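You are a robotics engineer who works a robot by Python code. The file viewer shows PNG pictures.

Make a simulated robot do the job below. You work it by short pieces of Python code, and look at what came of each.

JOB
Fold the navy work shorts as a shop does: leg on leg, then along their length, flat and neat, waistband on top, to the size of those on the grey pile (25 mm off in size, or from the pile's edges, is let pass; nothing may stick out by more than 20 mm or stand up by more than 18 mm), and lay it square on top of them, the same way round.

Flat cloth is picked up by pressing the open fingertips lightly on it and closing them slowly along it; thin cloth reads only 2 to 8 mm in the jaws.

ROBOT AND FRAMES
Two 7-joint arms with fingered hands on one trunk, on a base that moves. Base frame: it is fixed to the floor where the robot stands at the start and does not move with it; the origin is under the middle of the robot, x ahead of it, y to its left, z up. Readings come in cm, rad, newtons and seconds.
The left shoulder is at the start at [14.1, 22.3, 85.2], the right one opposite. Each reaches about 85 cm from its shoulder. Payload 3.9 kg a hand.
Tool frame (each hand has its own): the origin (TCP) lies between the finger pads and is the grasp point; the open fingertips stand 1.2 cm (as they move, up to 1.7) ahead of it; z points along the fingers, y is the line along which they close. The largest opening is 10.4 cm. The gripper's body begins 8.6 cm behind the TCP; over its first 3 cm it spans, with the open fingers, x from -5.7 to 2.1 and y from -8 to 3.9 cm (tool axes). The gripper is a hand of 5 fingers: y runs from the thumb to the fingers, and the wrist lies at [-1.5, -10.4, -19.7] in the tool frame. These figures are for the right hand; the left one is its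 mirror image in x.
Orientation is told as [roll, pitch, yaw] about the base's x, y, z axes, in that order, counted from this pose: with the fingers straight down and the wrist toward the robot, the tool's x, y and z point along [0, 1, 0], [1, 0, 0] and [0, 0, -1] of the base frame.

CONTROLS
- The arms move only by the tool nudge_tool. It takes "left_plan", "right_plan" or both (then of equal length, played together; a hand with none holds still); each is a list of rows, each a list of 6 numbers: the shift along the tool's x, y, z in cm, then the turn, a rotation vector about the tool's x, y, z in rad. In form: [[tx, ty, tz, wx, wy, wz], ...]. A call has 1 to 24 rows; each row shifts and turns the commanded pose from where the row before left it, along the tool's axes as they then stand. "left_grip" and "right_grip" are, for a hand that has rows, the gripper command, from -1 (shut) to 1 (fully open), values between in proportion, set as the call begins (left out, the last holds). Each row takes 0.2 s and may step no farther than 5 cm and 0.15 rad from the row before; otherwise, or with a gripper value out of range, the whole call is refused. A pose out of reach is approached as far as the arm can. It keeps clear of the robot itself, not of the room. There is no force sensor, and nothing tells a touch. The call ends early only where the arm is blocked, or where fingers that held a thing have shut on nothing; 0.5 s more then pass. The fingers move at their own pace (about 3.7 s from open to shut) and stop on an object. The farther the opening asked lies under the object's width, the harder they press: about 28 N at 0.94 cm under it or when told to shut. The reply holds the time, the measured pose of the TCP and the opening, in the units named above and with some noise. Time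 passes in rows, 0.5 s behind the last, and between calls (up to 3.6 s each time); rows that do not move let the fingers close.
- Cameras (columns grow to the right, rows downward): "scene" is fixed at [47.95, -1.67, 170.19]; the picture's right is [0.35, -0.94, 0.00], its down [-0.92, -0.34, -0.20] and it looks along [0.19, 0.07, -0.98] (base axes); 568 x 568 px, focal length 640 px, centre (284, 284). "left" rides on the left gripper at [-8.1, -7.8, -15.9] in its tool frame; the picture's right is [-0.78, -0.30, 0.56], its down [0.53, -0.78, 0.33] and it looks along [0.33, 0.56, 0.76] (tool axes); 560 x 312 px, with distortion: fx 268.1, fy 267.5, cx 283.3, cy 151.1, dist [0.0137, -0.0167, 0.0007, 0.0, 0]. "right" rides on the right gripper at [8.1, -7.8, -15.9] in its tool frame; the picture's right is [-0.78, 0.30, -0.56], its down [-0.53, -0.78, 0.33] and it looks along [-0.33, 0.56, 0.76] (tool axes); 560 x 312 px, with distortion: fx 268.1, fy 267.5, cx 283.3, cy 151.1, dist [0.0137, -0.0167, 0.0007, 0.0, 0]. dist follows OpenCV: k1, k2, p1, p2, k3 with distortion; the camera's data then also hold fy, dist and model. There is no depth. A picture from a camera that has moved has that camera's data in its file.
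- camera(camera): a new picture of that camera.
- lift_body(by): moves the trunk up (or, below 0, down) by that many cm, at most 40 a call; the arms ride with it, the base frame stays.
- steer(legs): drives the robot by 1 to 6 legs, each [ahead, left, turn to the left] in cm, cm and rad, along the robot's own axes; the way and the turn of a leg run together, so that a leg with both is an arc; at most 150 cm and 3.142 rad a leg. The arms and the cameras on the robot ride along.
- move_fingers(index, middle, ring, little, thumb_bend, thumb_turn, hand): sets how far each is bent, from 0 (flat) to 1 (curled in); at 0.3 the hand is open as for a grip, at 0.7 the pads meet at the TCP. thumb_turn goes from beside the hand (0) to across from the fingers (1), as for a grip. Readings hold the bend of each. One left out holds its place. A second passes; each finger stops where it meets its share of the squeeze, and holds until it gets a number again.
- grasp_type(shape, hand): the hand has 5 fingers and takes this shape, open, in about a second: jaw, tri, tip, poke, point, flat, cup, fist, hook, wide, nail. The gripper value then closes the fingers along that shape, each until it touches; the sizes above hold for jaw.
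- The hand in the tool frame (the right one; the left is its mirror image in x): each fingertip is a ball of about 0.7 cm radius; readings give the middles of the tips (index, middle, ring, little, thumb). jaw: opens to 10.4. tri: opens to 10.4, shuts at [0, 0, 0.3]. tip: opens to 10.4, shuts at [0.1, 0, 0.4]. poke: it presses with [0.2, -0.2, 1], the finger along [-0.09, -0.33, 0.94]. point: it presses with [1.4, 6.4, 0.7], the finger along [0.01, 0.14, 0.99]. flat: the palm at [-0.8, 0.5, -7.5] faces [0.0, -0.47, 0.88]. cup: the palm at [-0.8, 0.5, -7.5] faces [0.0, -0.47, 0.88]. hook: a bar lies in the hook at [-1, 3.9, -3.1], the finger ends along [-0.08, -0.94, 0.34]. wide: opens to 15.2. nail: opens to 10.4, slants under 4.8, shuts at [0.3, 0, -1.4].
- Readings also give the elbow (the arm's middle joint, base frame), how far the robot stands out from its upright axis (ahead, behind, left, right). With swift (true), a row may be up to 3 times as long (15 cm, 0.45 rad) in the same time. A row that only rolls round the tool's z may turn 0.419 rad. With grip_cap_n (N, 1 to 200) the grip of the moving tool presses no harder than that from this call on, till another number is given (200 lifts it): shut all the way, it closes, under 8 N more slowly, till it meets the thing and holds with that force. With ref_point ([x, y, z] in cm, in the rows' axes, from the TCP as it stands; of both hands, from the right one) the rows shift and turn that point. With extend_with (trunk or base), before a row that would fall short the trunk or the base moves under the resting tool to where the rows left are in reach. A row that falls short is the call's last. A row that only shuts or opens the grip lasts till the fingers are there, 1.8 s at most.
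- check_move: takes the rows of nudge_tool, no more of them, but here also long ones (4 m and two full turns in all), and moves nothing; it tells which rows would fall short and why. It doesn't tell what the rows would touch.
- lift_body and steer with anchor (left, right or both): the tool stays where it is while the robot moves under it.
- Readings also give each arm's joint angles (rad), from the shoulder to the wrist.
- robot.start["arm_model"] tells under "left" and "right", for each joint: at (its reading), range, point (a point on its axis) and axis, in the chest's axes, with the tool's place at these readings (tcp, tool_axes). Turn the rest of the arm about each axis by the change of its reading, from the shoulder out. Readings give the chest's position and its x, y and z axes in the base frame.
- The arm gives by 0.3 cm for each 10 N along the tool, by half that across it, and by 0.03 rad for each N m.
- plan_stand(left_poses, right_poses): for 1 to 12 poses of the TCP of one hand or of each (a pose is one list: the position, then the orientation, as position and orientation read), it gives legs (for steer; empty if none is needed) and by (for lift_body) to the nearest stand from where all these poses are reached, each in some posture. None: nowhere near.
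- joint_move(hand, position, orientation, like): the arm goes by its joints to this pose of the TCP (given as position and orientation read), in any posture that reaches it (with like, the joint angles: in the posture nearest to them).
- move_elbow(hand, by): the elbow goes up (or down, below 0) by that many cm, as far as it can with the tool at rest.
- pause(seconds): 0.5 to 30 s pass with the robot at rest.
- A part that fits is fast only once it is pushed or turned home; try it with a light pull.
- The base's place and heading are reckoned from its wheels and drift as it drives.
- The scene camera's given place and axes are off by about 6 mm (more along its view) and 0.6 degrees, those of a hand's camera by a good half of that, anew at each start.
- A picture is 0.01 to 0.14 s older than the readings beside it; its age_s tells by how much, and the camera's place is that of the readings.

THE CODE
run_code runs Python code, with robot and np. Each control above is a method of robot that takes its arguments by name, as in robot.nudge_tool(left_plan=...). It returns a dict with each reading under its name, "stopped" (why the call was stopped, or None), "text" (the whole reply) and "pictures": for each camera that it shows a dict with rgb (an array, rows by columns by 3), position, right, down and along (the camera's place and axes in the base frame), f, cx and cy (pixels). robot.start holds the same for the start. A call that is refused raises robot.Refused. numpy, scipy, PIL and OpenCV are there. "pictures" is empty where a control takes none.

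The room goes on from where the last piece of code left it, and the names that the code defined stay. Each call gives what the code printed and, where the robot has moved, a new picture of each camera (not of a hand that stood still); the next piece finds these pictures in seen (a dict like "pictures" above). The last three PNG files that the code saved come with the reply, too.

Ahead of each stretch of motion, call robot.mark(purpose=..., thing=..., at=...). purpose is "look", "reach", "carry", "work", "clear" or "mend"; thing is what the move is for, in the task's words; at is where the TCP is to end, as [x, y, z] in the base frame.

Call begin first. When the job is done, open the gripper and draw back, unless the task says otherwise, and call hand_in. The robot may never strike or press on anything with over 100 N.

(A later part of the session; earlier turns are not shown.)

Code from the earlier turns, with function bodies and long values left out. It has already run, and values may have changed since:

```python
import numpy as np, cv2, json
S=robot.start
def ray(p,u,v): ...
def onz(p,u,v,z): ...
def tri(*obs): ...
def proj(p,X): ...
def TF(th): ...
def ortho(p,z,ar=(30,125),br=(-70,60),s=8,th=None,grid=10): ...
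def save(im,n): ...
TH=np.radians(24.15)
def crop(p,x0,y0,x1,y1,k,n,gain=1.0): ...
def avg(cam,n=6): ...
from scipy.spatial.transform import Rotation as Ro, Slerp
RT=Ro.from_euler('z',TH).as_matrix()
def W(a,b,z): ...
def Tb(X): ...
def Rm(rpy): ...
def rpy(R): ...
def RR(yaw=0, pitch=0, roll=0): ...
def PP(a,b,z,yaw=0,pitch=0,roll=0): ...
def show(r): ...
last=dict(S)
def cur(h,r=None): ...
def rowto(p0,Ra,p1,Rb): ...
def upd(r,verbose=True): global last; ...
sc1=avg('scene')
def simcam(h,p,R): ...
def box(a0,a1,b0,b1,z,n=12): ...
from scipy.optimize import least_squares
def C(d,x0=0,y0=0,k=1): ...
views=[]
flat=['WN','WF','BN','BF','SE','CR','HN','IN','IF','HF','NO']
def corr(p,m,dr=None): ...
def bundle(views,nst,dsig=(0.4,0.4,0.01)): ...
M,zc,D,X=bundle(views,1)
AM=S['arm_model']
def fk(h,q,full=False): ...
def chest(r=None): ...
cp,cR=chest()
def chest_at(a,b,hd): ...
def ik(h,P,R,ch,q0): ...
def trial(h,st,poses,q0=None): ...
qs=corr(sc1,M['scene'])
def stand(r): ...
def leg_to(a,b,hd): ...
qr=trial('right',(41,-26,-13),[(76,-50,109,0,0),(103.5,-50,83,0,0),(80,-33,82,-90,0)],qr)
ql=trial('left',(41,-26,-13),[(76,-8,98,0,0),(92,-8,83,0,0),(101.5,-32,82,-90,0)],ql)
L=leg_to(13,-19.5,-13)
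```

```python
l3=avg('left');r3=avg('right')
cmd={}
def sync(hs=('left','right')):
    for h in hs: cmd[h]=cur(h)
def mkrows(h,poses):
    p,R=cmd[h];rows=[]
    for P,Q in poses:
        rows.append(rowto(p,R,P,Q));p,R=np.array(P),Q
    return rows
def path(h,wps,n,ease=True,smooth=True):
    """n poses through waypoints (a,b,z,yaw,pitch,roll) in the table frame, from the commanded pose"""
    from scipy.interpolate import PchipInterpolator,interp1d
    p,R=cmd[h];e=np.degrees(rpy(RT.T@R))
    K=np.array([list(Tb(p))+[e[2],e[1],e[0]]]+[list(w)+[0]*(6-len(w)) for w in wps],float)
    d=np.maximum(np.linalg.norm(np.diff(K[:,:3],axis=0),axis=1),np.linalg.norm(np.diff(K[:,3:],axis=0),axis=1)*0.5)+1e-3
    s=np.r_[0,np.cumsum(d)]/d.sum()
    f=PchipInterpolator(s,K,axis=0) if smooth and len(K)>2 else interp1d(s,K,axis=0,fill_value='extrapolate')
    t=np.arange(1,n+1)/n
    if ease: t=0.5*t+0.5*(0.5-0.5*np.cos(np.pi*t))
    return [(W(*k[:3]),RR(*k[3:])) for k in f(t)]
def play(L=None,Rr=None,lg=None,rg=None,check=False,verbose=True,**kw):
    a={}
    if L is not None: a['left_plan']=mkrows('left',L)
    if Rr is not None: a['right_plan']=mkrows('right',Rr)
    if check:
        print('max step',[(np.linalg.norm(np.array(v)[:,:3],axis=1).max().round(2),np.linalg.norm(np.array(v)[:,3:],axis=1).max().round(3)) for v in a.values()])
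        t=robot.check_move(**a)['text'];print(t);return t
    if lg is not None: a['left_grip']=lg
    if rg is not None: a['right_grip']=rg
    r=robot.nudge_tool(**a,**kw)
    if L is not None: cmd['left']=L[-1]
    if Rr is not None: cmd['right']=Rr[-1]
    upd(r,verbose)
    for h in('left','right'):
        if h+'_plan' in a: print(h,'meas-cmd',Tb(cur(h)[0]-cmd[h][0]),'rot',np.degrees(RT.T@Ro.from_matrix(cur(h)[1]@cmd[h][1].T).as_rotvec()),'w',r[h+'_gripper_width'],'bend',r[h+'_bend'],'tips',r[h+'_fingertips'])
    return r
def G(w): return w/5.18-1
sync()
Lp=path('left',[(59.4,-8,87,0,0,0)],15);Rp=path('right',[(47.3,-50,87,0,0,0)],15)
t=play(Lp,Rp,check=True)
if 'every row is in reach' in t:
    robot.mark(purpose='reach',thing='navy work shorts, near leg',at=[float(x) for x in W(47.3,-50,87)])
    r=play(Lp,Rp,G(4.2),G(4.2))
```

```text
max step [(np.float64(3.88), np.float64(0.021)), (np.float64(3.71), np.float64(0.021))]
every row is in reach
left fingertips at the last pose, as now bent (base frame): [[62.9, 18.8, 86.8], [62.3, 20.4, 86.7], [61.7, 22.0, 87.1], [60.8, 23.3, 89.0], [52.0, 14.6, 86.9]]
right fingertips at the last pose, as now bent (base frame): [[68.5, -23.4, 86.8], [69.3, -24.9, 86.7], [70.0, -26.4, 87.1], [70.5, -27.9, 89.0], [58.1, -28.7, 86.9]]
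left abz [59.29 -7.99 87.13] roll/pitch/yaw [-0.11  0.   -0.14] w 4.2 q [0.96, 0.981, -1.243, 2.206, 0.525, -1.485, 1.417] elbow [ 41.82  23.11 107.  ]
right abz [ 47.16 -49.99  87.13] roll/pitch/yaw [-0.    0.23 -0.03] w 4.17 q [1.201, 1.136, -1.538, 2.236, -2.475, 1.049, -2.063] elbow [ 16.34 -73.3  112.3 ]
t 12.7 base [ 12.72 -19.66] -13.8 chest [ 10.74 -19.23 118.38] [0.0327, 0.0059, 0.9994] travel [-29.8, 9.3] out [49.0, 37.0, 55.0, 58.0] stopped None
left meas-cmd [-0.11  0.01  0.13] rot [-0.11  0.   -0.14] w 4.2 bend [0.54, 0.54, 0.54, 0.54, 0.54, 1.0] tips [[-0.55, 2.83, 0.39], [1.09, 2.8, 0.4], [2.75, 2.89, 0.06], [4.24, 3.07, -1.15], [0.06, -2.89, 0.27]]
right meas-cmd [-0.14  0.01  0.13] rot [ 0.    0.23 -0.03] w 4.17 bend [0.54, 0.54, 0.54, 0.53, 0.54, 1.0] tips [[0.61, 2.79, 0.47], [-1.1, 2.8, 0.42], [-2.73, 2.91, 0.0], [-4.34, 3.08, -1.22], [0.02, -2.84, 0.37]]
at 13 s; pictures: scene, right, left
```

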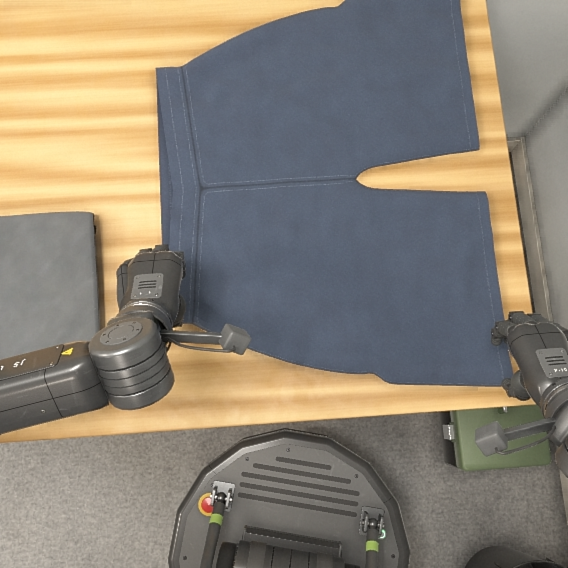

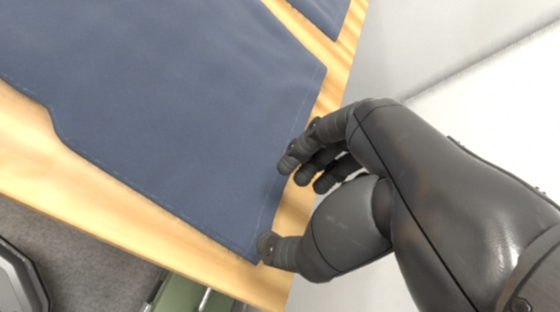

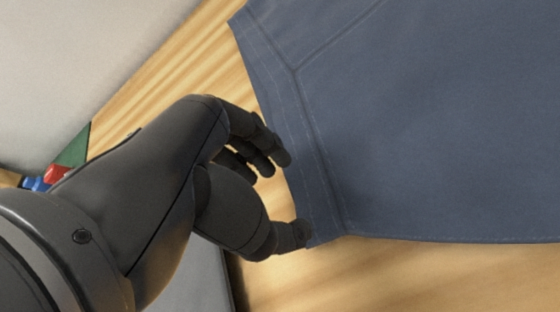

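```python
l4=avg('left');r4=avg('right')
crop(l4,200,0,400,280,4,'c1.png',1.4)
crop(r4,20,0,380,312,3,'c2.png',1.2)
im1=cv2.resize(l3['rgb'][0:312,310:560],None,fx=3,fy=3,interpolation=cv2.INTER_CUBIC);im2=cv2.resize(r3['rgb'][0:312,0:250],None,fx=3,fy=3,interpolation=cv2.INTER_CUBIC)
save(np.hstack([im1,im2]),'c3.png')
```

```text
at 13 s; pictures: c1.png, c2.png, c3.png
```

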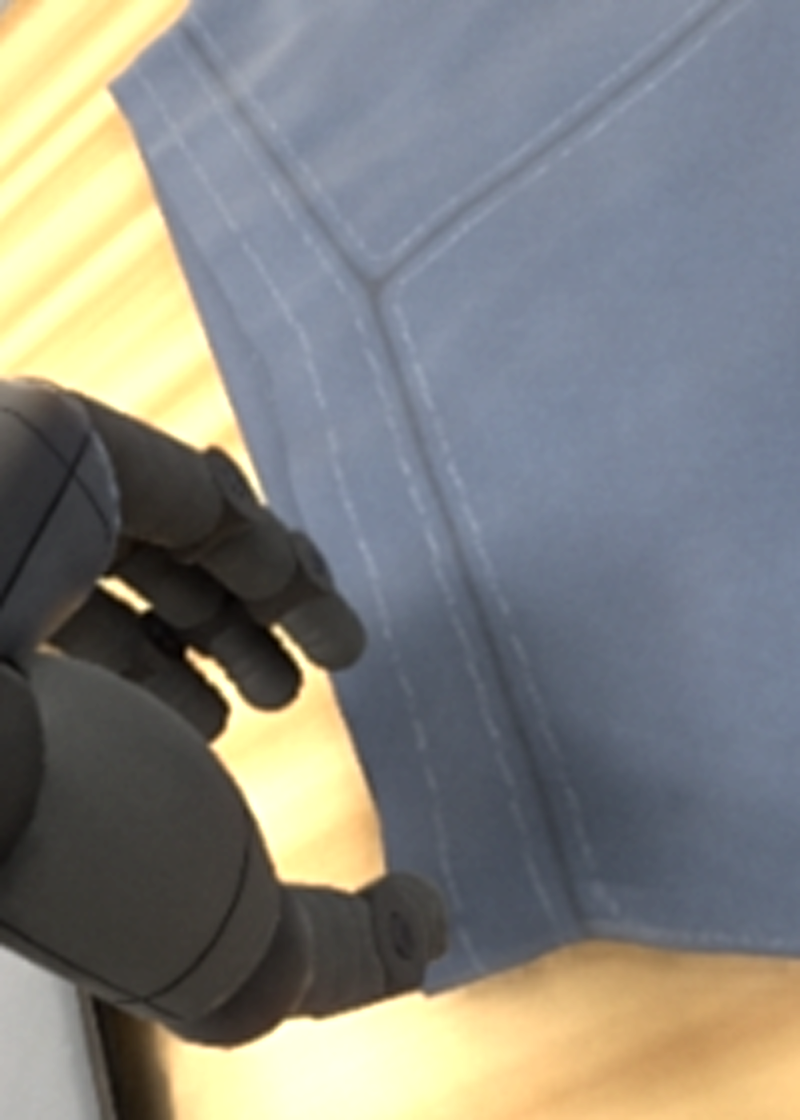

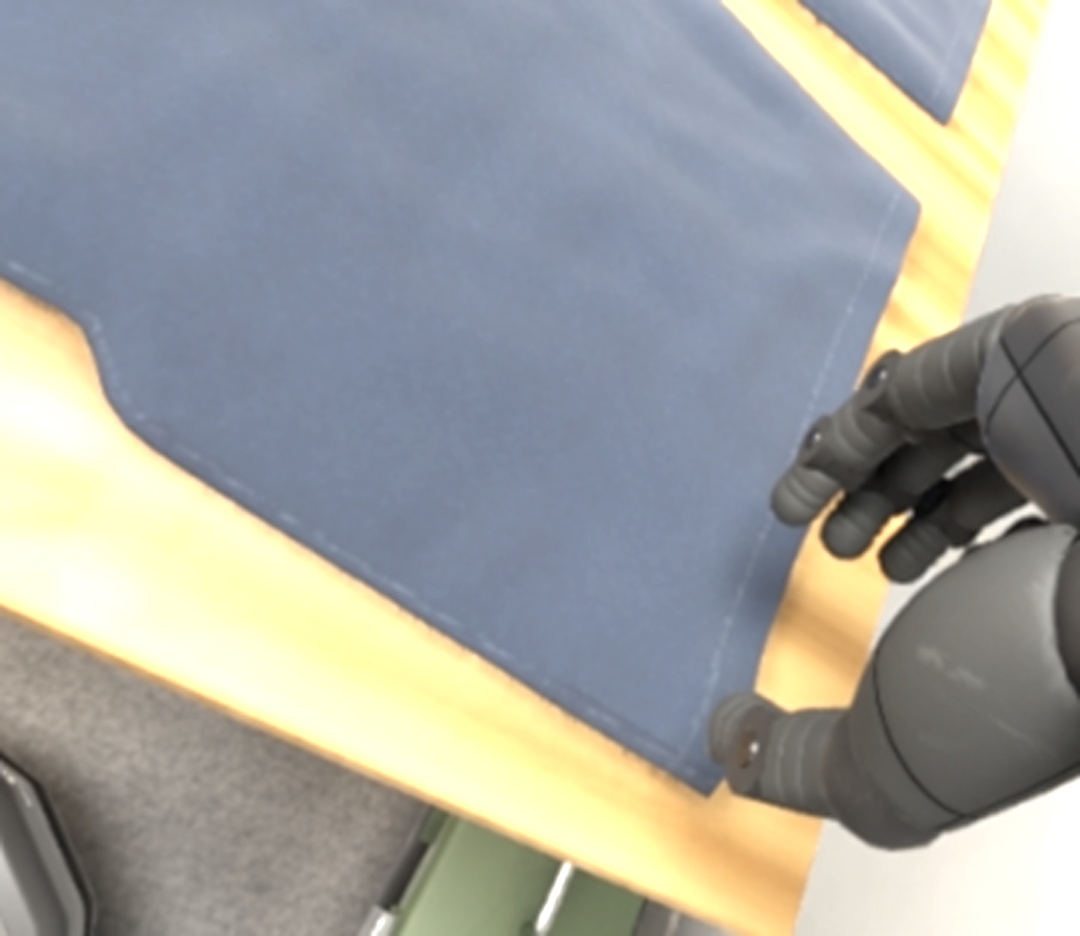

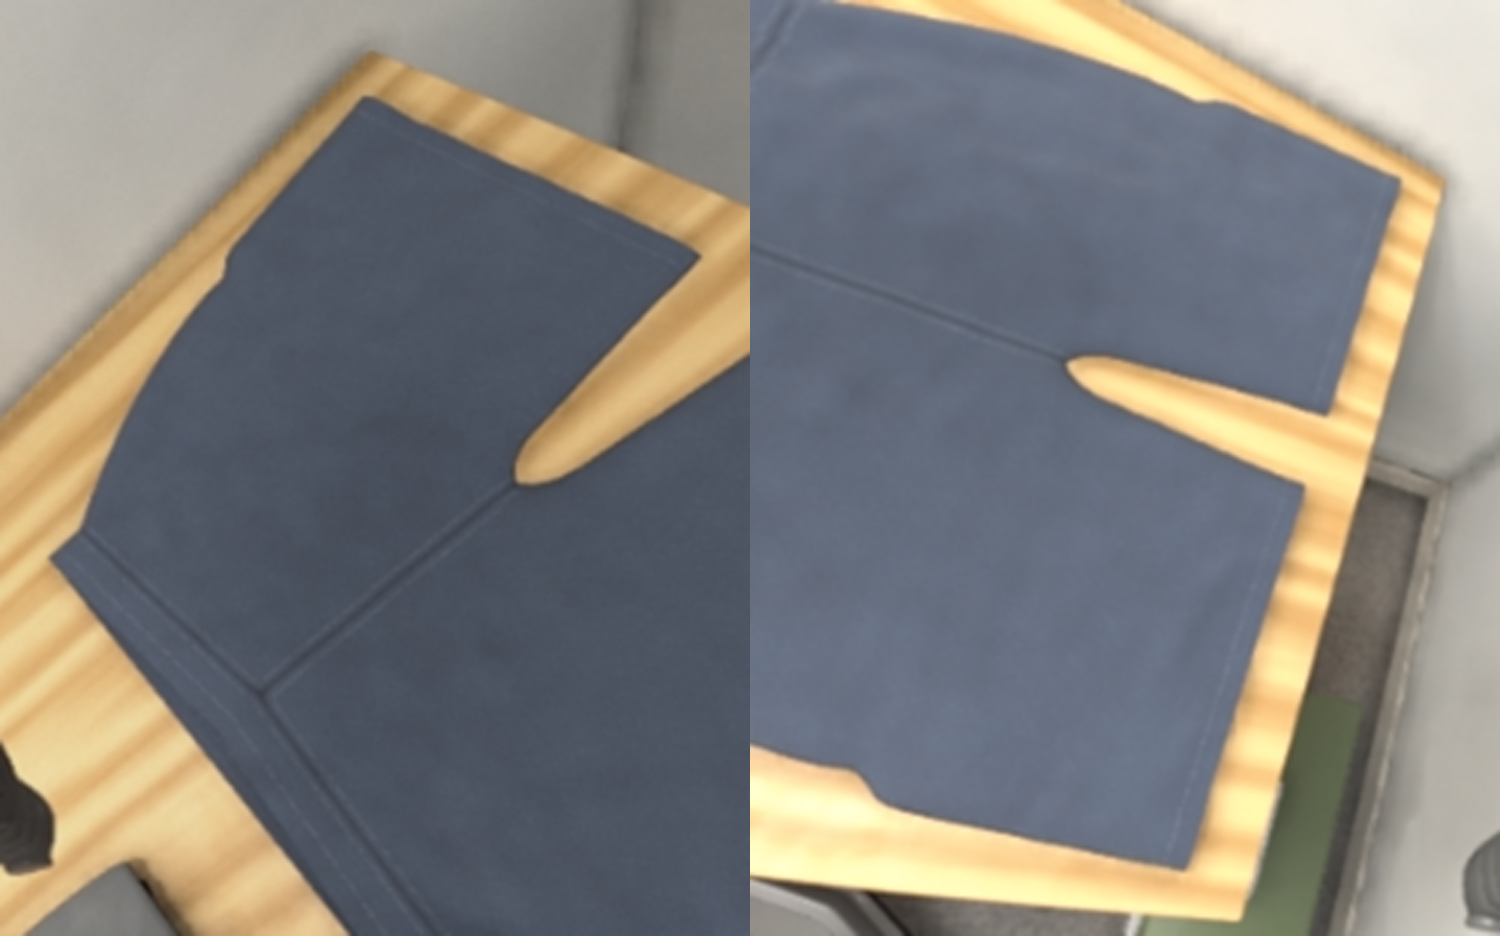

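```python
views=views[:7]
views.append((l3,'left',2,C(dict(WF=(50,557),BF=(83,528),SE=(262,694),CR=(516,480),HF=(364,95),IF=(701,256),PF=(133,859),TF=(371,50)),310,0,3)))
views.append((r3,'right',2,C({k:(u-750,v) for k,(u,v) in dict(CR=(1067,365),HF=(1401,179),IF=(1329,415),IN=(1306,485),HN=(1187,870),TC=(1242,920),NO=(855,769),TF=(1447,177)).items()},0,0,3)))
views.append((l4,'left',2,C(dict(WF=(108,87),BF=(181,21),SE=(376,288),BN=(588,939),WN=(422,997)),200,0,4)))
views.append((r4,'right',2,C(dict(HN=(709,797),IN=(921,205),IF=(947,125),NO=(82,326)),20,0,3)))
known=[]
for h,p,ob in [('left',l4,C({0:(328,632),1:(265,675)},200,0,4)),('right',r4,C({0:(800,497),1:(848,530),2:(905,557)},20,0,3))]:
    P,R=cur(h)
    for i,uv in ob.items():
        Xk=P+R@np.array(last[h+'_fingertips'][i]);known.append((p,h,Xk,uv));print(h,i,proj(p,Xk)[0],uv)
def bundle(views,nst,dsig=(0.5,0.5,0.01)):
    names=sorted({n for v in views for n in v[3]})
    X0=[]
    for n in names:
        v=[v for v in views if n in v[3]][0];X0.append(onz(v[0],*v[3][n],80))
    def unpack(x):
        M=dict(scene=x[0:6],left=x[6:12],right=x[12:18]);D=[np.zeros(3)]+[x[19+3*i:22+3*i] for i in range(nst)]
        return M,x[18],D,dict(zip(names,x[19+3*nst:].reshape(-1,3)))
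    def res(x):
        M,zc,D,X=unpack(x);R=[]
        for p,c,s,o in views:
            q=corr(p,M[c],D[s]);ns=list(o);uv,_=proj(q,np.array([X[n] for n in ns]));R+=list(((uv-np.array([o[n] for n in ns]))/0.6).ravel())
        for p,h,Xk,uv in known: R+=list((proj(corr(p,M[h]),Xk)[0][0]-uv)/2.0)
        R+=list(M['scene']/[.4,.4,.8,.007,.007,.007])+list(M['left']/[.25,.25,.45,.004,.004,.004])+list(M['right']/[.25,.25,.45,.004,.004,.004])
        for d in D[1:]: R+=list(d/np.array(dsig))
        R+=[(X[n][2]-zc)/0.15 for n in flat if n in X]
        return np.array(R)
    x0=np.r_[np.zeros(18),80,np.zeros(3*nst),np.ravel(X0)]
    s=least_squares(res,x0,loss='soft_l1');cov=np.linalg.inv(s.jac.T@s.jac)
    M,zc,D,X=unpack(s.x);print('rms',np.sqrt(np.mean(s.fun**2)),'cloth z',zc,'+-',cov[18,18]**.5)
    return M,zc,D,X
M,zc,D,X=bundle(views,2)
for k in M: print(k,M[k][:3],np.degrees(M[k][3:]))
print([d*[1,1,57.3] for d in D])
def toodo(Xw,d): return Ro.from_euler('z',-d[2]).as_matrix()@(Xw-[d[0],d[1],0])
for n in X: print(n,Tb(X[n]),'odo',Tb(toodo(X[n],D[2])))
```

```text
left 0 [[282.94 164.17]] (282.0, 158.0)
left 1 [[267.13 175.18]] (266.25, 168.75)
right 0 [[282.18 166.81]] (286.6666666666667, 165.66666666666666)
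right 1 [[299.3  177.57]] (302.6666666666667, 176.66666666666666)
right 2 [[318.11 185.23]] (321.6666666666667, 185.66666666666666)
rms 0.7679200140667493 cloth z 80.85630766347784 +- 0.1990541209389376
scene [-0.56  0.08 -0.02] [-0.5   0.15  0.21]
left [ 0.15  0.26 -1.01] [-0.43  0.05  0.2 ]
right [-0.32  0.01  0.1 ] [-0.02  0.18 -0.16]
[array([0., 0., 0.]), array([-0.15,  0.05,  0.6 ]), array([-0.1 , -0.09,  0.34])]
BF [95.38 -9.04 80.94] odo [95.45 -9.57 80.94]
BN [55.83 -8.83 80.89] odo [55.91 -9.12 80.89]
CR [ 75.64 -33.78  80.57] odo [ 75.57 -34.19  80.57]
HF [107.21 -52.8   80.88] odo [107.03 -53.39  80.88]
HN [ 43.92 -52.58  80.9 ] odo [ 43.74 -52.8   80.9 ]
IF [ 78.91 -52.57  80.71] odo [ 78.73 -53.    80.71]
IN [ 72.15 -52.69  80.74] odo [ 71.97 -53.08  80.74]
NO [ 47.09 -33.51  80.76] odo [ 47.02 -33.75  80.76]
PF [72.44  4.42 82.48] odo [72.6   4.03 82.48]
PG [72.5  30.82 82.12] odo [72.81 30.43 82.12]
PL [45.46  5.6  78.32] odo [45.62  5.37 78.32]
PN [46.59  3.93 81.67] odo [46.74  3.7  81.67]
SE [ 75.66 -11.1   80.86] odo [ 75.73 -11.51  80.86]
TC [ 41.31 -57.02  80.14] odo [ 41.11 -57.23  80.14]
TF [110.81 -57.04  80.39] odo [110.61 -57.65  80.39]
WF [95.47 -5.03 80.97] odo [95.57 -5.55 80.97]
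WN [56.15 -4.95 81.3 ] odo [56.25 -5.24 81.3 ]
at 13 s; pictures: none, as the robot has not moved
```

```python
robot.mark(purpose='reach',thing='navy work shorts, near leg',at=[float(x) for x in W(47.0,-49.8,81.5)])
Lp=path('left',[(59.05,-8,81.55,0,0,0)],6);Rp=path('right',[(47.05,-49.8,81.55,0,0,0)],6)
r=play(Lp,Rp)
def handcrops(n='c1.png',k=4,gain=1.5):
    l=avg('left',4);r=avg('right',4)
    a=cv2.resize(l['rgb'][110:290,200:360],None,fx=k,fy=k,interpolation=cv2.INTER_CUBIC);b=cv2.resize(r['rgb'][110:290,205:365],None,fx=k,fy=k,interpolation=cv2.INTER_CUBIC)
    save(np.clip(np.hstack([a,b])*gain,0,255).astype(np.uint8),n);return l,r
l5,r5=handcrops()
```

```text
left abz [59.   -7.98 81.7 ] roll/pitch/yaw [-0.11  0.   -0.14] w 4.2 q [0.853, 0.955, -1.29, 2.128, 0.389, -1.389, 1.456] elbow [ 40.89  22.76 104.7 ]
right abz [ 46.95 -49.79  81.73] roll/pitch/yaw [-0.    0.23 -0.03] w 4.17 q [1.08, 1.093, -1.576, 2.157, -2.639, 0.97, -1.998] elbow [ 16.76 -72.61 109.9 ]
t 14.3 base [ 12.72 -19.66] -13.8 chest [ 10.74 -19.24 118.38] [0.0328, 0.0059, 0.9994] travel [-29.8, 9.3] out [48.0, 37.0, 55.0, 57.0] stopped None
left meas-cmd [-0.05  0.02  0.15] rot [-0.11  0.   -0.14] w 4.2 bend [0.54, 0.54, 0.54, 0.54, 0.54, 1.0] tips [[-0.55, 2.83, 0.39], [1.09, 2.8, 0.4], [2.75, 2.89, 0.06], [4.24, 3.07, -1.15], [0.06, -2.89, 0.27]]
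right meas-cmd [-0.1   0.01  0.18] rot [ 0.    0.23 -0.03] w 4.17 bend [0.54, 0.54, 0.54, 0.53, 0.54, 1.0] tips [[0.61, 2.79, 0.47], [-1.1, 2.8, 0.42], [-2.73, 2.91, 0.0], [-4.34, 3.08, -1.22], [0.02, -2.84, 0.37]]
at 14 s; pictures: scene, right, left, c1.png
```

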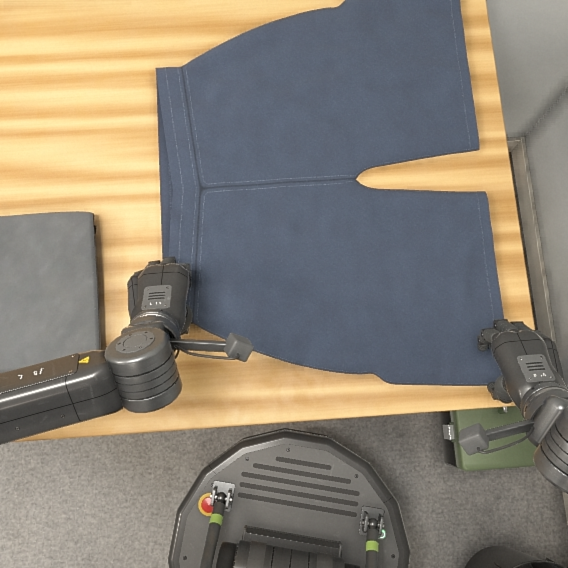

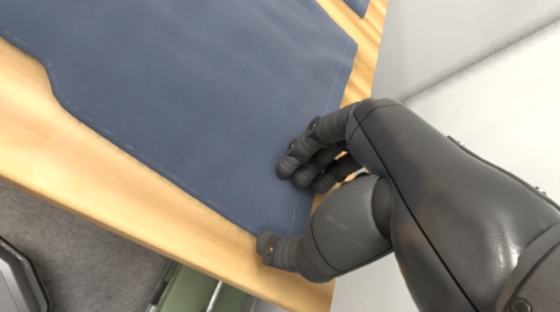

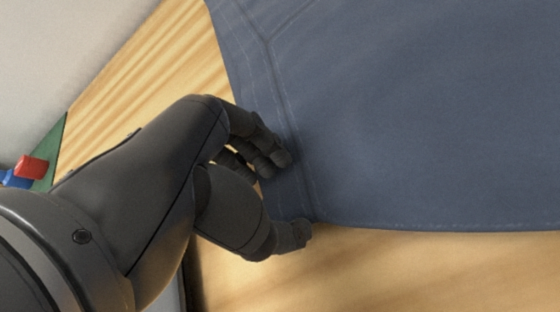

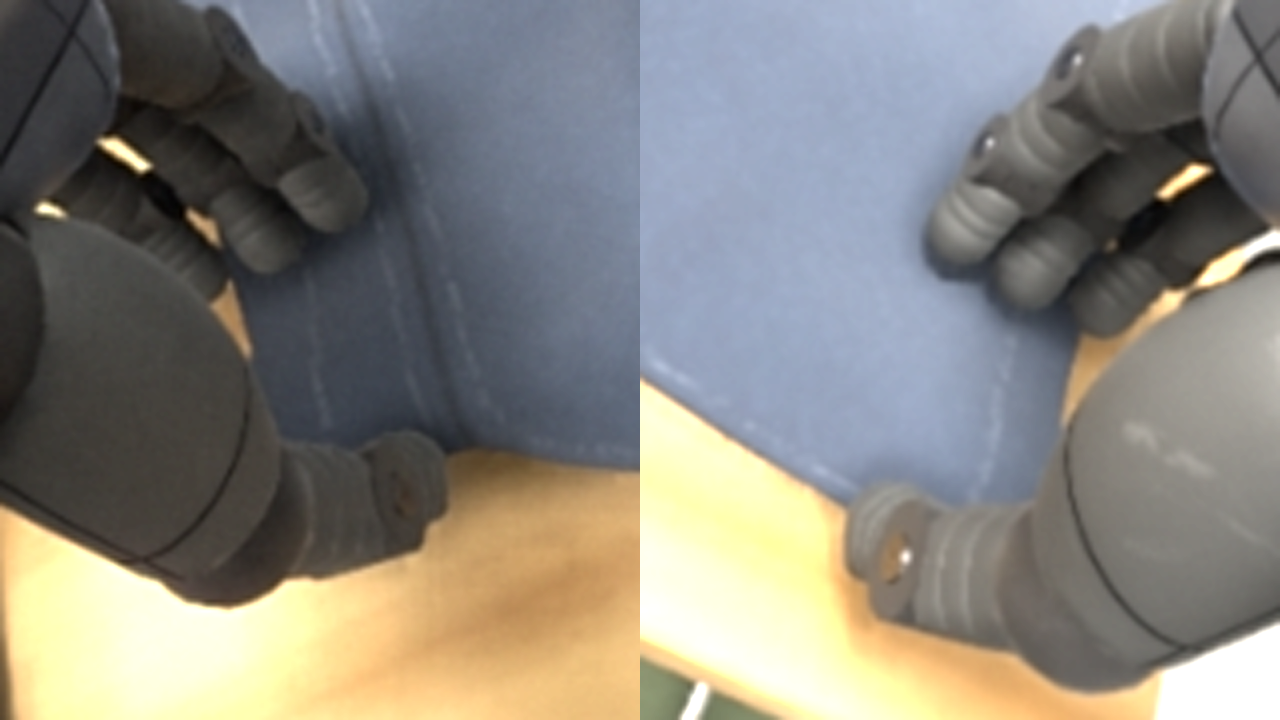

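```python
Lp=path('left',[(59.05,-8,81.15,0,0,0)],1);Rp=path('right',[(47.05,-49.8,81.15,0,0,0)],1)
r=play(Lp,Rp)
l5,r5=handcrops()
```

```text
left abz [59.   -8.   81.44] roll/pitch/yaw [-0.11 -0.4  -0.14] w 4.06 q [0.846, 0.951, -1.293, 2.122, 0.377, -1.384, 1.459] elbow [ 40.85  22.67 104.6 ]
right abz [ 46.91 -49.8   81.37] roll/pitch/yaw [-0.   -0.11 -0.03] w 4.06 q [1.068, 1.091, -1.576, 2.15, -2.655, 0.963, -1.993] elbow [ 16.67 -72.57 109.7 ]
t 15.6 base [ 12.72 -19.66] -13.8 chest [ 10.64 -19.21 118.39] [0.0319, 0.0058, 0.9995] travel [-29.8, 9.3] out [48.0, 37.0, 55.0, 57.0] stopped None
left meas-cmd [-0.05  0.    0.29] rot [-0.12 -0.4  -0.14] w 4.06 bend [0.54, 0.54, 0.54, 0.54, 0.54, 1.0] tips [[-0.55, 2.83, 0.39], [1.09, 2.8, 0.4], [2.75, 2.89, 0.06], [4.24, 3.07, -1.15], [0.06, -2.89, 0.27]]
right meas-cmd [-0.14 -0.    0.22] rot [-0.   -0.11 -0.03] w 4.06 bend [0.54, 0.54, 0.54, 0.53, 0.54, 1.0] tips [[0.66, 2.78, 0.45], [-1.1, 2.8, 0.42], [-2.73, 2.91, 0.0], [-4.34, 3.08, -1.22], [-0.03, -2.93, 0.28]]
at 16 s; pictures: scene, right, c1.png
```

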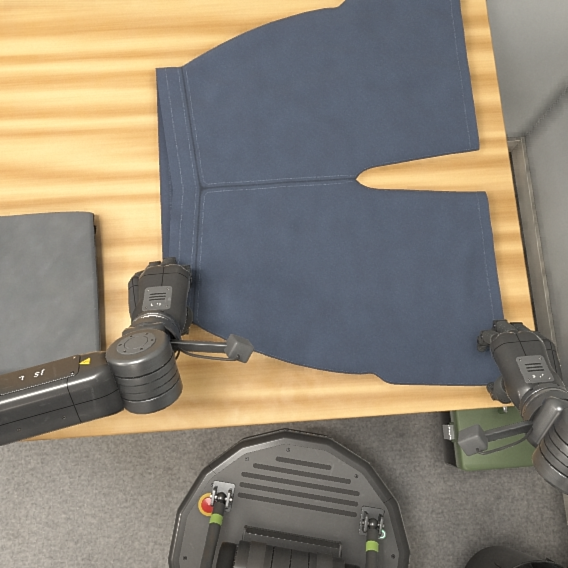

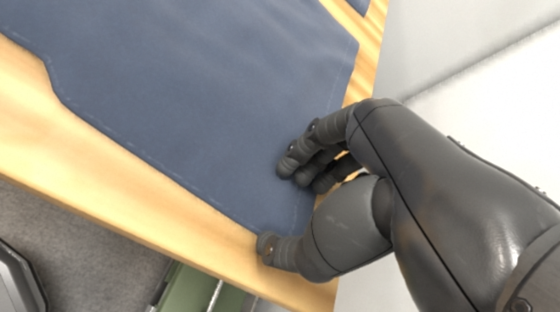

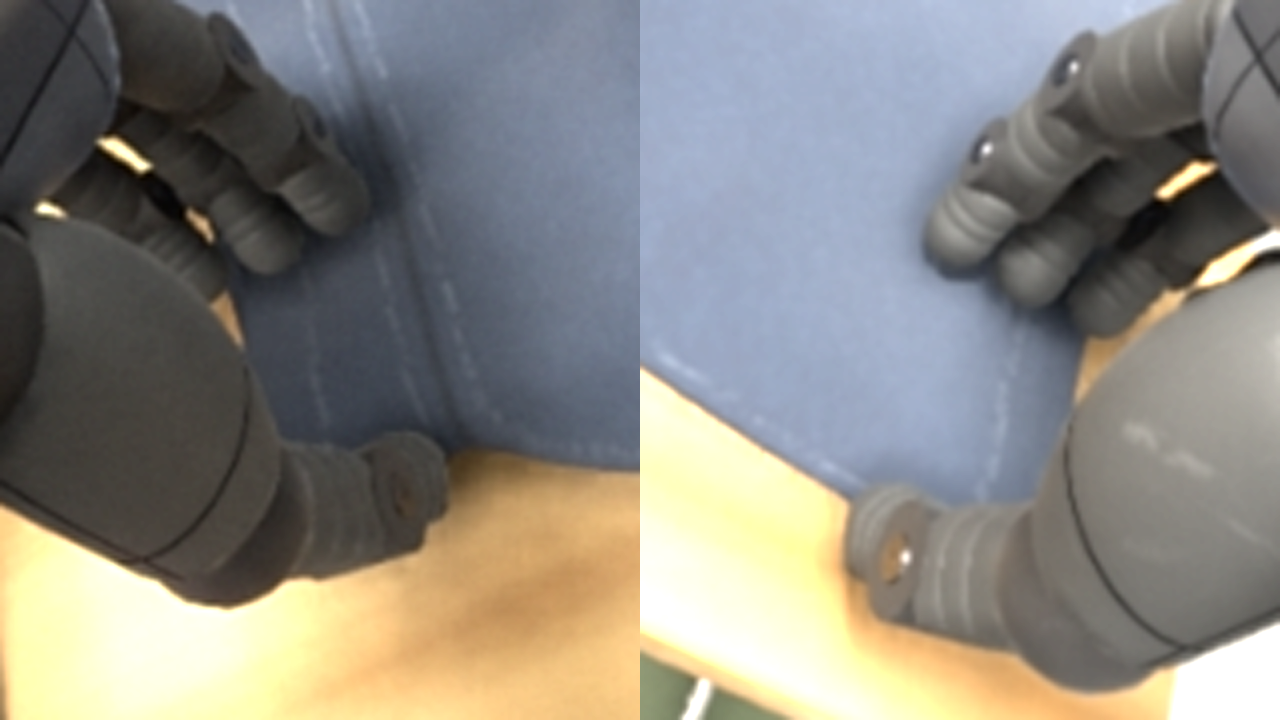

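```python
robot.mark(purpose='reach',thing='navy work shorts, near leg',at=[float(x) for x in W(48.3,-49.8,81.3)])
def seq(pts): return [(W(*k[:3]),RR(*k[3:])) for k in pts]
da=[0.05,0.25,0.45,0.65,0.85,1.05,1.2,1.2,1.2]
Lp=seq([(59.05+d,-8,80.95,0,-1,0) for d in da]);Rp=seq([(47.05+d,-49.8,80.92,0,-1,0) for d in da])
r=play(Lp,Rp,-1,-1)
l6,r6=handcrops()
```

```text
left abz [60.14 -8.09 81.4 ] roll/pitch/yaw [-0.17 -1.09 -0.26] w 0.28 q [0.873, 0.946, -1.314, 2.089, 0.377, -1.354, 1.457] elbow [ 41.22  22.51 104.9 ]
right abz [ 48.12 -49.82  81.32] roll/pitch/yaw [ 0.11 -1.32  0.03] w 0.0 q [1.091, 1.07, -1.599, 2.119, -2.67, 0.939, -1.981] elbow [ 17.42 -72.36 109.7 ]
t 17.9 base [ 12.72 -19.66] -13.8 chest [ 10.61 -19.24 118.41] [0.0317, 0.0053, 0.9995] travel [-29.8, 9.3] out [48.0, 37.0, 55.0, 57.0] stopped None
left meas-cmd [-0.11 -0.09  0.45] rot [-0.17 -0.09 -0.26] w 0.28 bend [0.66, 0.67, 0.7, 0.7, 0.7, 1.0] tips [[-0.62, 1.35, 0.36], [1.06, 1.11, 0.47], [2.83, 0.64, 0.04], [4.11, 0.81, -1.25], [-0.14, -0.39, 0.33]]
right meas-cmd [-0.13 -0.02  0.4 ] rot [ 0.11 -0.32  0.03] w 0.0 bend [0.7, 0.71, 0.71, 0.71, 0.71, 1.0] tips [[0.91, 0.68, 0.37], [-1.06, 0.45, 0.28], [-2.72, 0.19, 0.13], [-4.34, 0.42, -1.23], [0.11, -0.39, 0.17]]
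at 18 s; pictures: scene, right, left, c1.png
```

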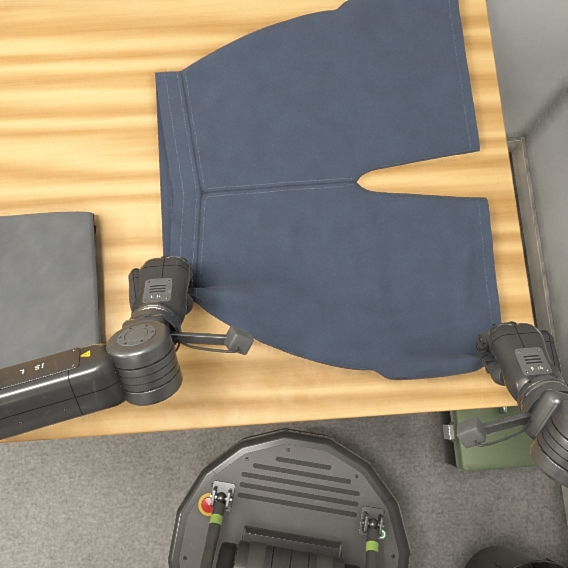

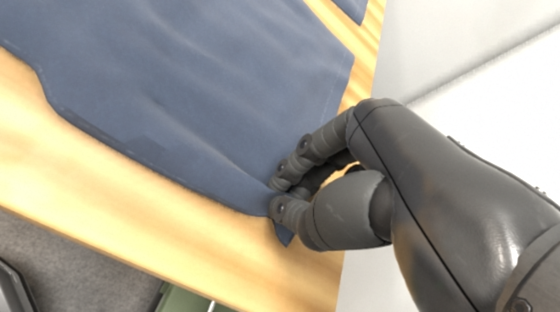

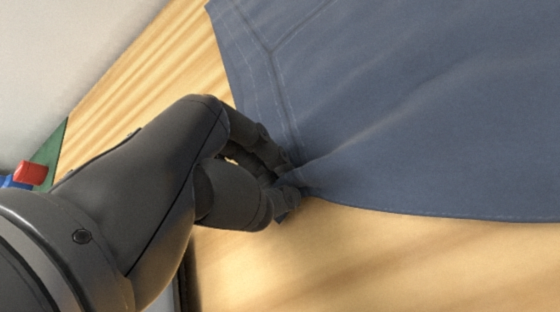

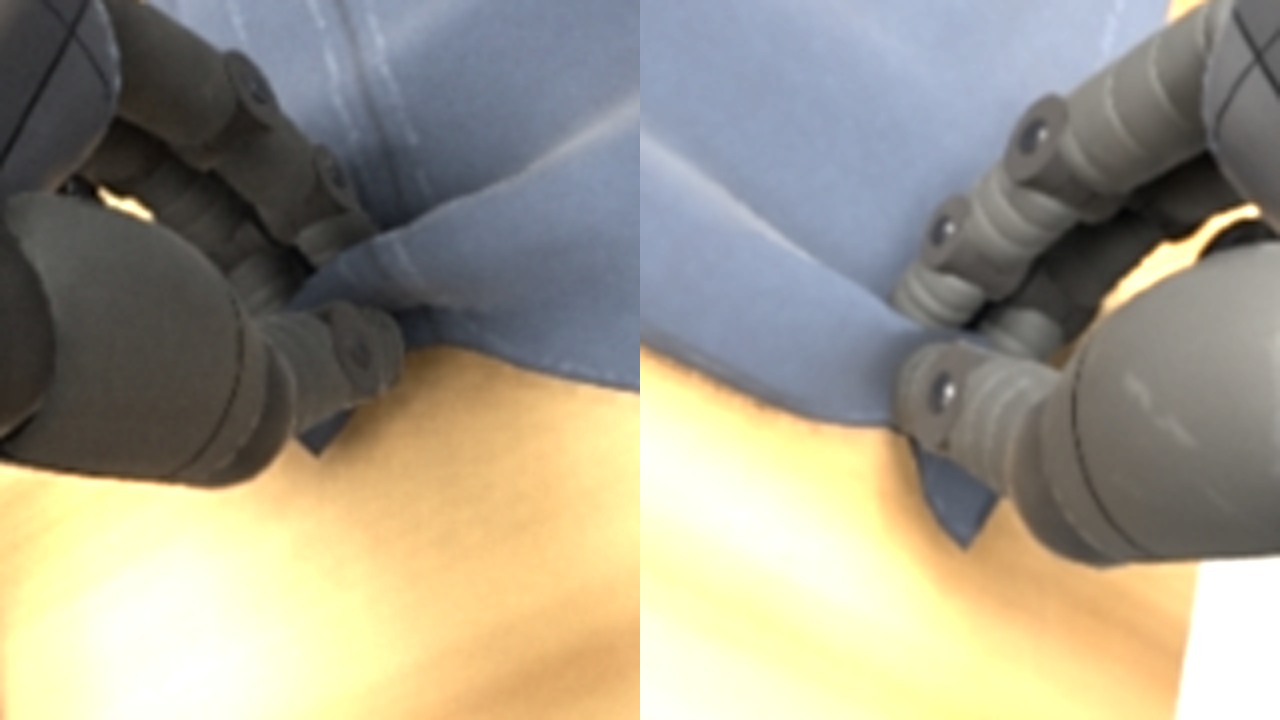

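```python
robot.mark(purpose='work',thing='navy work shorts: fold leg on leg',at=[float(x) for x in W(60,-49.6,95)])
Lp=path('left',[(60.8,-8,83,0,-1,0),(66.5,-8,89.3,0,0,0)],9);Rp=path('right',[(49.3,-49.8,83.8,0,-1,0),(60,-49.6,95,0,0,0)],9)
r=play(Lp,Rp)
l7,r7=handcrops()
```

```text
left abz [66.49 -7.95 89.45] roll/pitch/yaw [-0.11 -0.29 -0.14] w 0.21 q [1.054, 0.923, -1.185, 1.983, 0.634, -1.415, 1.251] elbow [ 43.77  21.36 107.9 ]
right abz [ 59.85 -49.61  95.12] roll/pitch/yaw [ 0.11 -0.11  0.03] w 0.0 q [1.428, 0.862, -1.449, 1.85, -2.152, 1.124, -2.297] elbow [ 25.56 -70.09 114.6 ]
t 21.1 base [ 12.72 -19.66] -13.8 chest [ 10.84 -19.24 118.4 ] [0.0334, 0.0062, 0.9994] travel [-29.8, 9.3] out [58.0, 37.0, 55.0, 53.0] stopped None
left meas-cmd [-0.01  0.05  0.15] rot [-0.11 -0.29 -0.14] w 0.21 bend [0.65, 0.67, 0.7, 0.7, 0.7, 1.0] tips [[-0.57, 1.39, 0.43], [1.06, 1.11, 0.47], [2.83, 0.64, 0.04], [4.11, 0.81, -1.25], [-0.14, -0.39, 0.33]]
right meas-cmd [-0.15 -0.01  0.12] rot [ 0.11 -0.11  0.03] w 0.0 bend [0.69, 0.71, 0.71, 0.71, 0.73, 1.0] tips [[0.84, 0.82, 0.33], [-1.07, 0.54, 0.27], [-2.78, 0.17, 0.1], [-4.25, 0.25, -1.2], [0.11, -0.39, 0.17]]
at 21 s; pictures: scene, right, left, c1.png
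```

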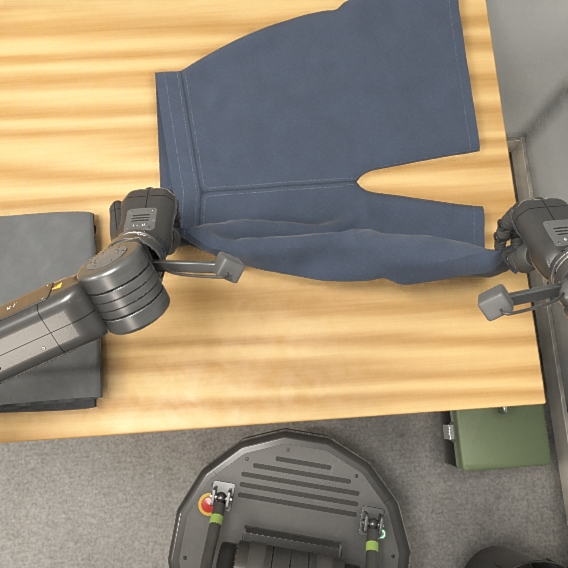

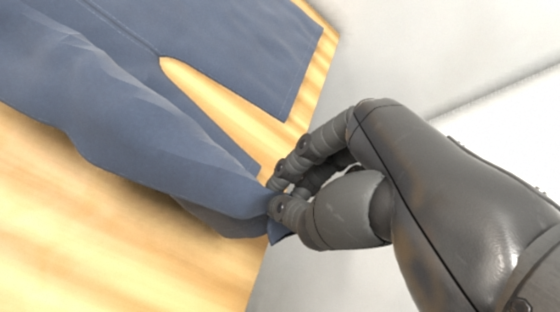

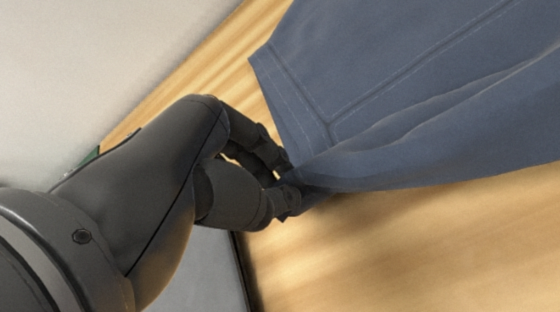

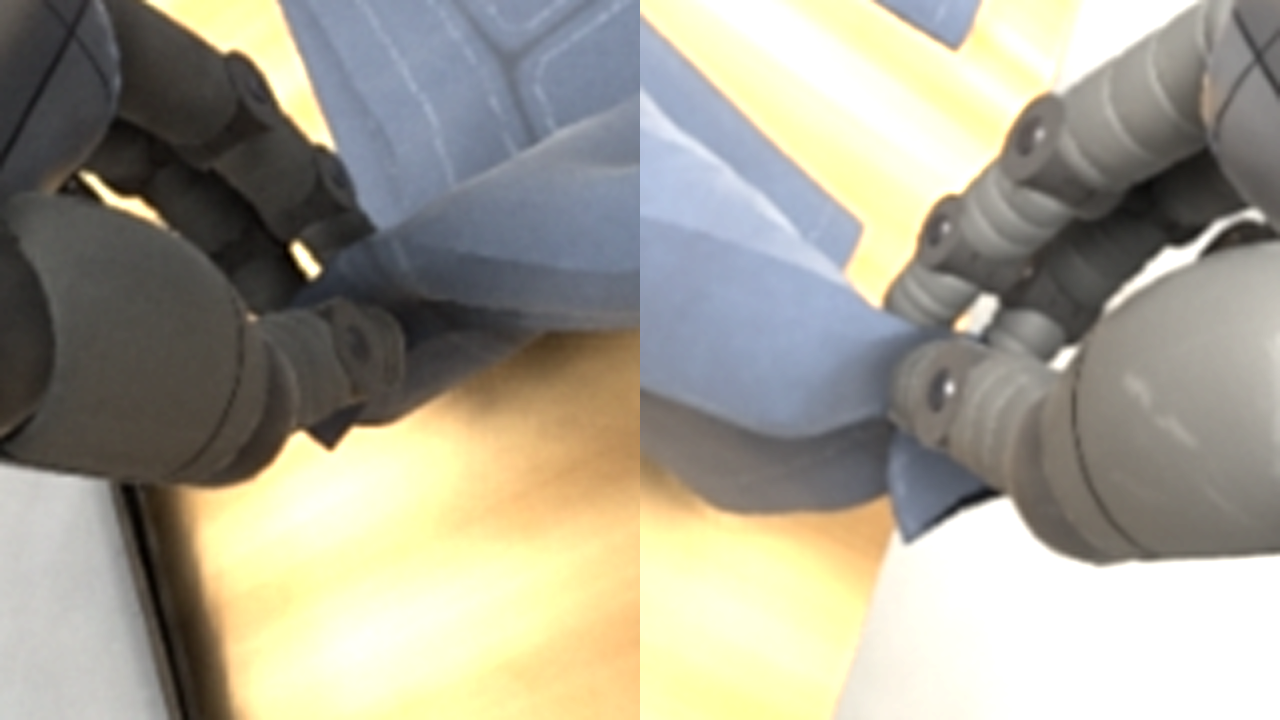

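```python
Lp=path('left',[(73.5,-8,94.3,0,0,0),(80,-8,92.8,0,0,0)],10);Rp=path('right',[(71.5,-49.6,104.5,0,0,0),(79,-49.6,104.8,0,0,0)],10)
t=play(Lp,Rp,check=True)
if 'every row is in reach' in t:
    robot.mark(purpose='work',thing='navy work shorts: fold leg on leg',at=[float(x) for x in W(79,-49.6,104.8)])
    r=play(Lp,Rp)
    sc8=avg('scene',4);crop(sc8,100,0,568,300,2.5,'c1.png',1.3)
```

```text
max step [(np.float64(1.82), np.float64(0.0)), (np.float64(2.81), np.float64(0.0))]
every row is in reach
left fingertips at the last pose, as now bent (base frame): [[77.7, 25.5, 92.5], [76.7, 26.9, 92.5], [75.6, 28.2, 92.9], [75.2, 29.6, 94.1], [75.8, 25.2, 92.6]]
right fingertips at the last pose, as now bent (base frame): [[92.7, -11.9, 104.5], [93.2, -13.7, 104.6], [93.5, -15.4, 104.8], [94.3, -16.7, 106.1], [91.9, -13.0, 104.7]]
left abz [79.93 -7.97 92.84] roll/pitch/yaw [-0.11 -0.29 -0.14] w 0.21 q [1.223, 0.719, -1.143, 1.431, 0.759, -1.274, 0.915] elbow [ 48.23  15.42 109.6 ]
right abz [ 78.97 -49.51 104.78] roll/pitch/yaw [ 0.11 -0.11  0.03] w 0.0 q [1.639, 0.278, -1.375, 0.768, -1.859, 1.107, -2.873] elbow [ 38.63 -56.34 119.9 ]
t 24.2 base [ 12.72 -19.66] -13.8 chest [ 11.01 -19.19 118.49] [0.0342, 0.0071, 0.9994] travel [-29.8, 9.3] out [76.0, 37.0, 50.0, 36.0] stopped None
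left meas-cmd [-0.07  0.03  0.04] rot [-0.11 -0.29 -0.14] w 0.21 bend [0.65, 0.67, 0.7, 0.7, 0.7, 1.0] tips [[-0.57, 1.39, 0.43], [1.06, 1.11, 0.47], [2.83, 0.64, 0.04], [4.11, 0.81, -1.25], [-0.14, -0.39, 0.33]]
right meas-cmd [-0.03  0.09 -0.02] rot [ 0.11 -0.11  0.03] w 0.0 bend [0.69, 0.71, 0.71, 0.71, 0.73, 1.0] tips [[0.84, 0.82, 0.33], [-1.07, 0.54, 0.27], [-2.78, 0.17, 0.1], [-4.25, 0.25, -1.2], [0.11, -0.39, 0.17]]
at 25 s; pictures: scene, right, left, c1.png
```

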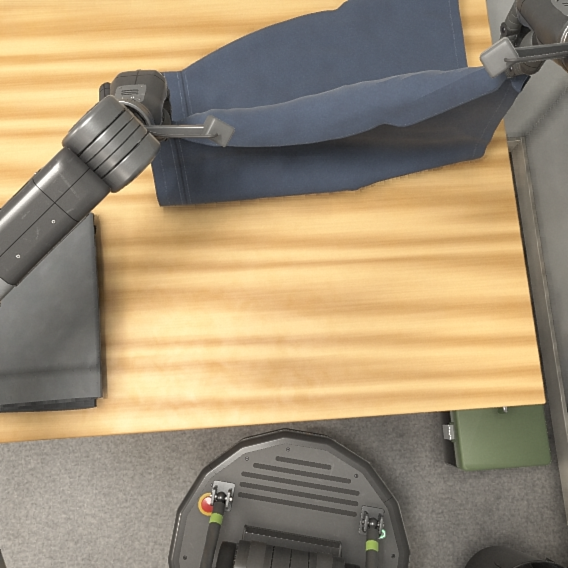

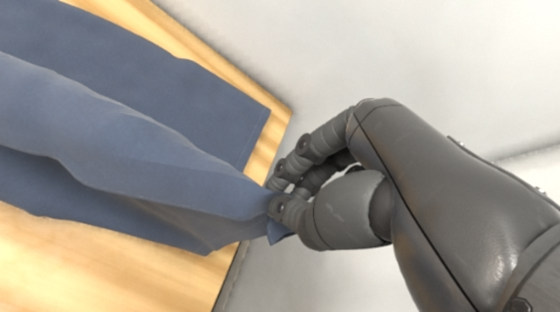

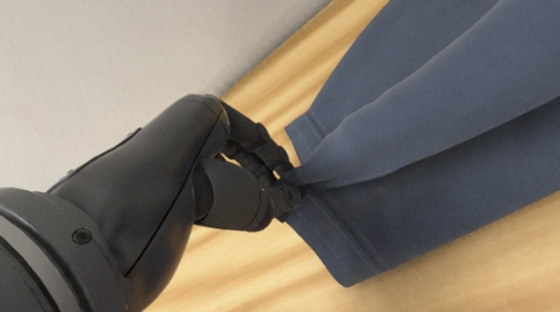

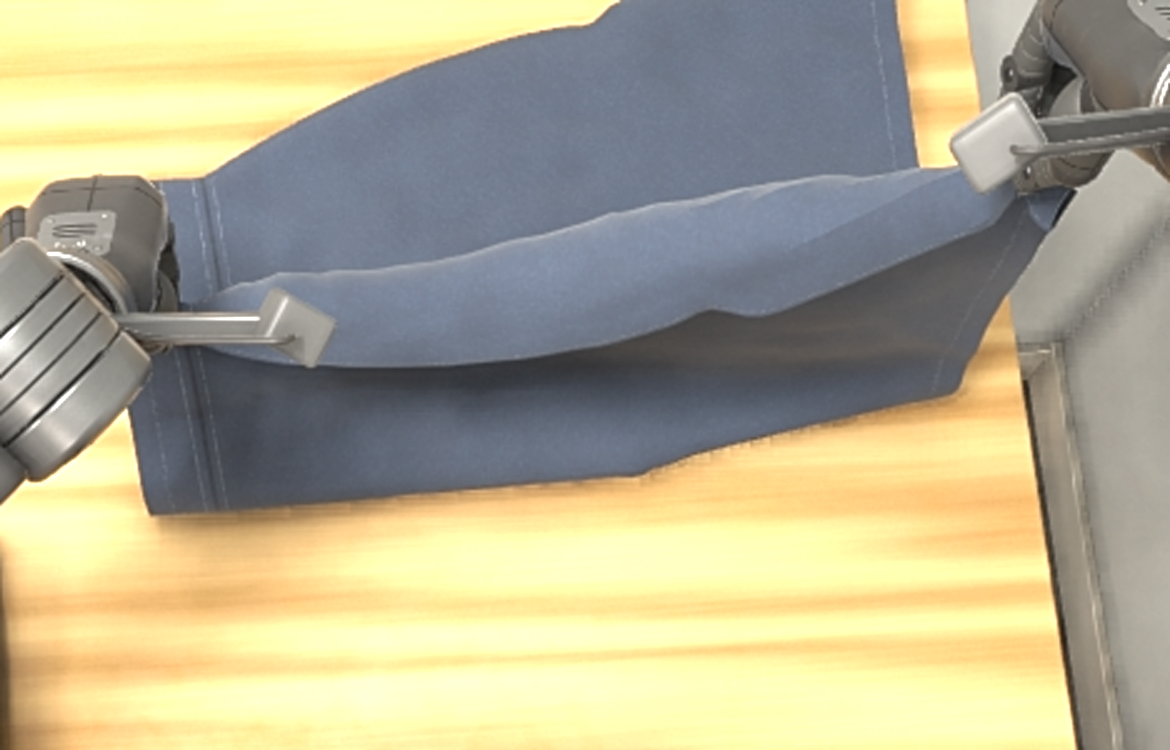

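```python
L=leg_to(40.6,-26,-13.8);L[2]=0.0;print(L)
robot.mark(purpose='work',thing='navy work shorts: fold leg on leg',at=[float(x) for x in W(79,-49.6,104.8)])
r=upd(robot.steer(legs=[L],anchor='both'))
print(r['text'][:300])
```

```text
[28.588206647875474, 0.5163452002024128, 0.0]
left abz [79.74 -7.96 92.93] roll/pitch/yaw [-0.11  0.17 -0.26] w 0.21 q [1.004, 1.225, -1.141, 2.416, 0.707, -1.496, 1.386] elbow [ 61.75  22.84 111.7 ]
right abz [ 78.62 -49.48 104.92] roll/pitch/yaw [ 0.    0.17 -0.03] w 0.0 q [1.637, 0.833, -1.389, 2.063, -1.991, 1.386, -2.136] elbow [ 50.43 -75.   119.4 ]
t 30.5 base [ 36.58 -24.82] -13.7 chest [ 34.63 -24.46 118.33] [0.0331, 0.0065, 0.9994] travel [-29.8, 9.4] out [52.0, 37.0, 59.0, 52.0] stopped None
time_s: 30.5
left_position: [76.02, 25.36, 92.93]
left_orientation: [-0.002, 0.003, 0.417]
left_gripper_width: 0.21
left_shape: jaw
left_bend: [0.65, 0.67, 0.7, 0.7, 0.7, 1.0]
left_fingertips: [[-0.57, 1.39, 0.43], [1.06, 1.11, 0.47], [2.83, 0.64, 0.04], [4.11, 0.81, -1.25], [-0.14, -0.39, 0.33]]
le
at 31 s; pictures: scene, right
```

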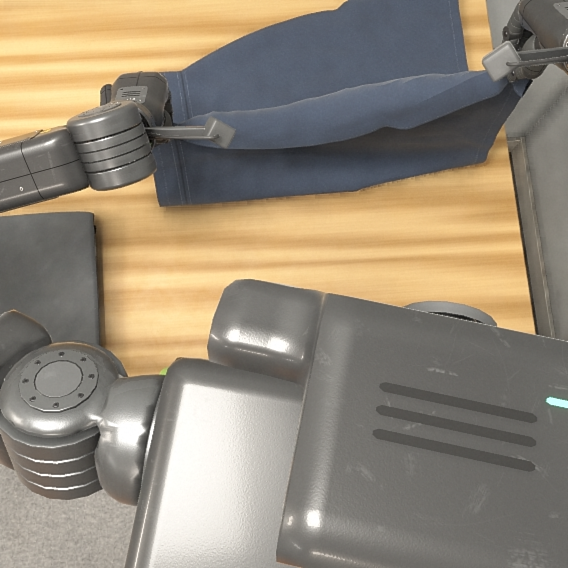

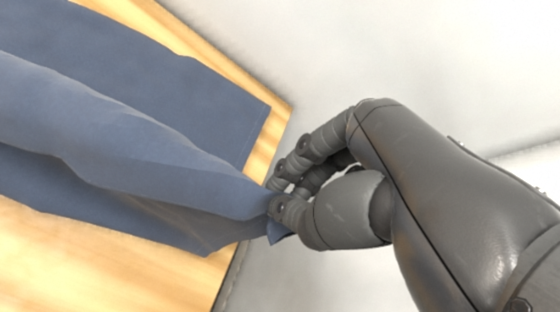

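```python
print(r['text'][600:])
sync()
l9=avg('left');r9=avg('right');sc9=avg('scene')
def O(p,c,z=80.8,**kw): return ortho(corr(p,M[c]),z,**kw)
kw=dict(ar=(65,115),br=(-60,5),s=14,grid=5)
save(O(sc9,'scene',**kw),'c1.png');save(O(l9,'left',**kw),'c2.png');save(O(r9,'right',**kw),'c3.png')
```

```text
, 0.33], [-1.07, 0.54, 0.27], [-2.78, 0.17, 0.1], [-4.25, 0.25, -1.2], [0.11, -0.39, 0.17]]
right_joint angles: [1.637, 0.833, -1.389, 2.063, -1.991, 1.386, -2.136]
right_elbow: [76.7, -47.8, 119.4]
trunk travel left (down, up): [-29.8, 9.4]
robot x, y, heading: [43.53, -7.68, 0.183]
stands out: [52.0, 37.0, 59.0, 52.0]
chest position: [41.61, -8.15, 118.33]
chest axes: [[0.9834, 0.1785, -0.0337], [-0.1786, 0.9839, -0.0005], [0.0331, 0.0065, 0.9994]]
cut short: leg 1
at 31 s; pictures: c1.png, c2.png, c3.png
```

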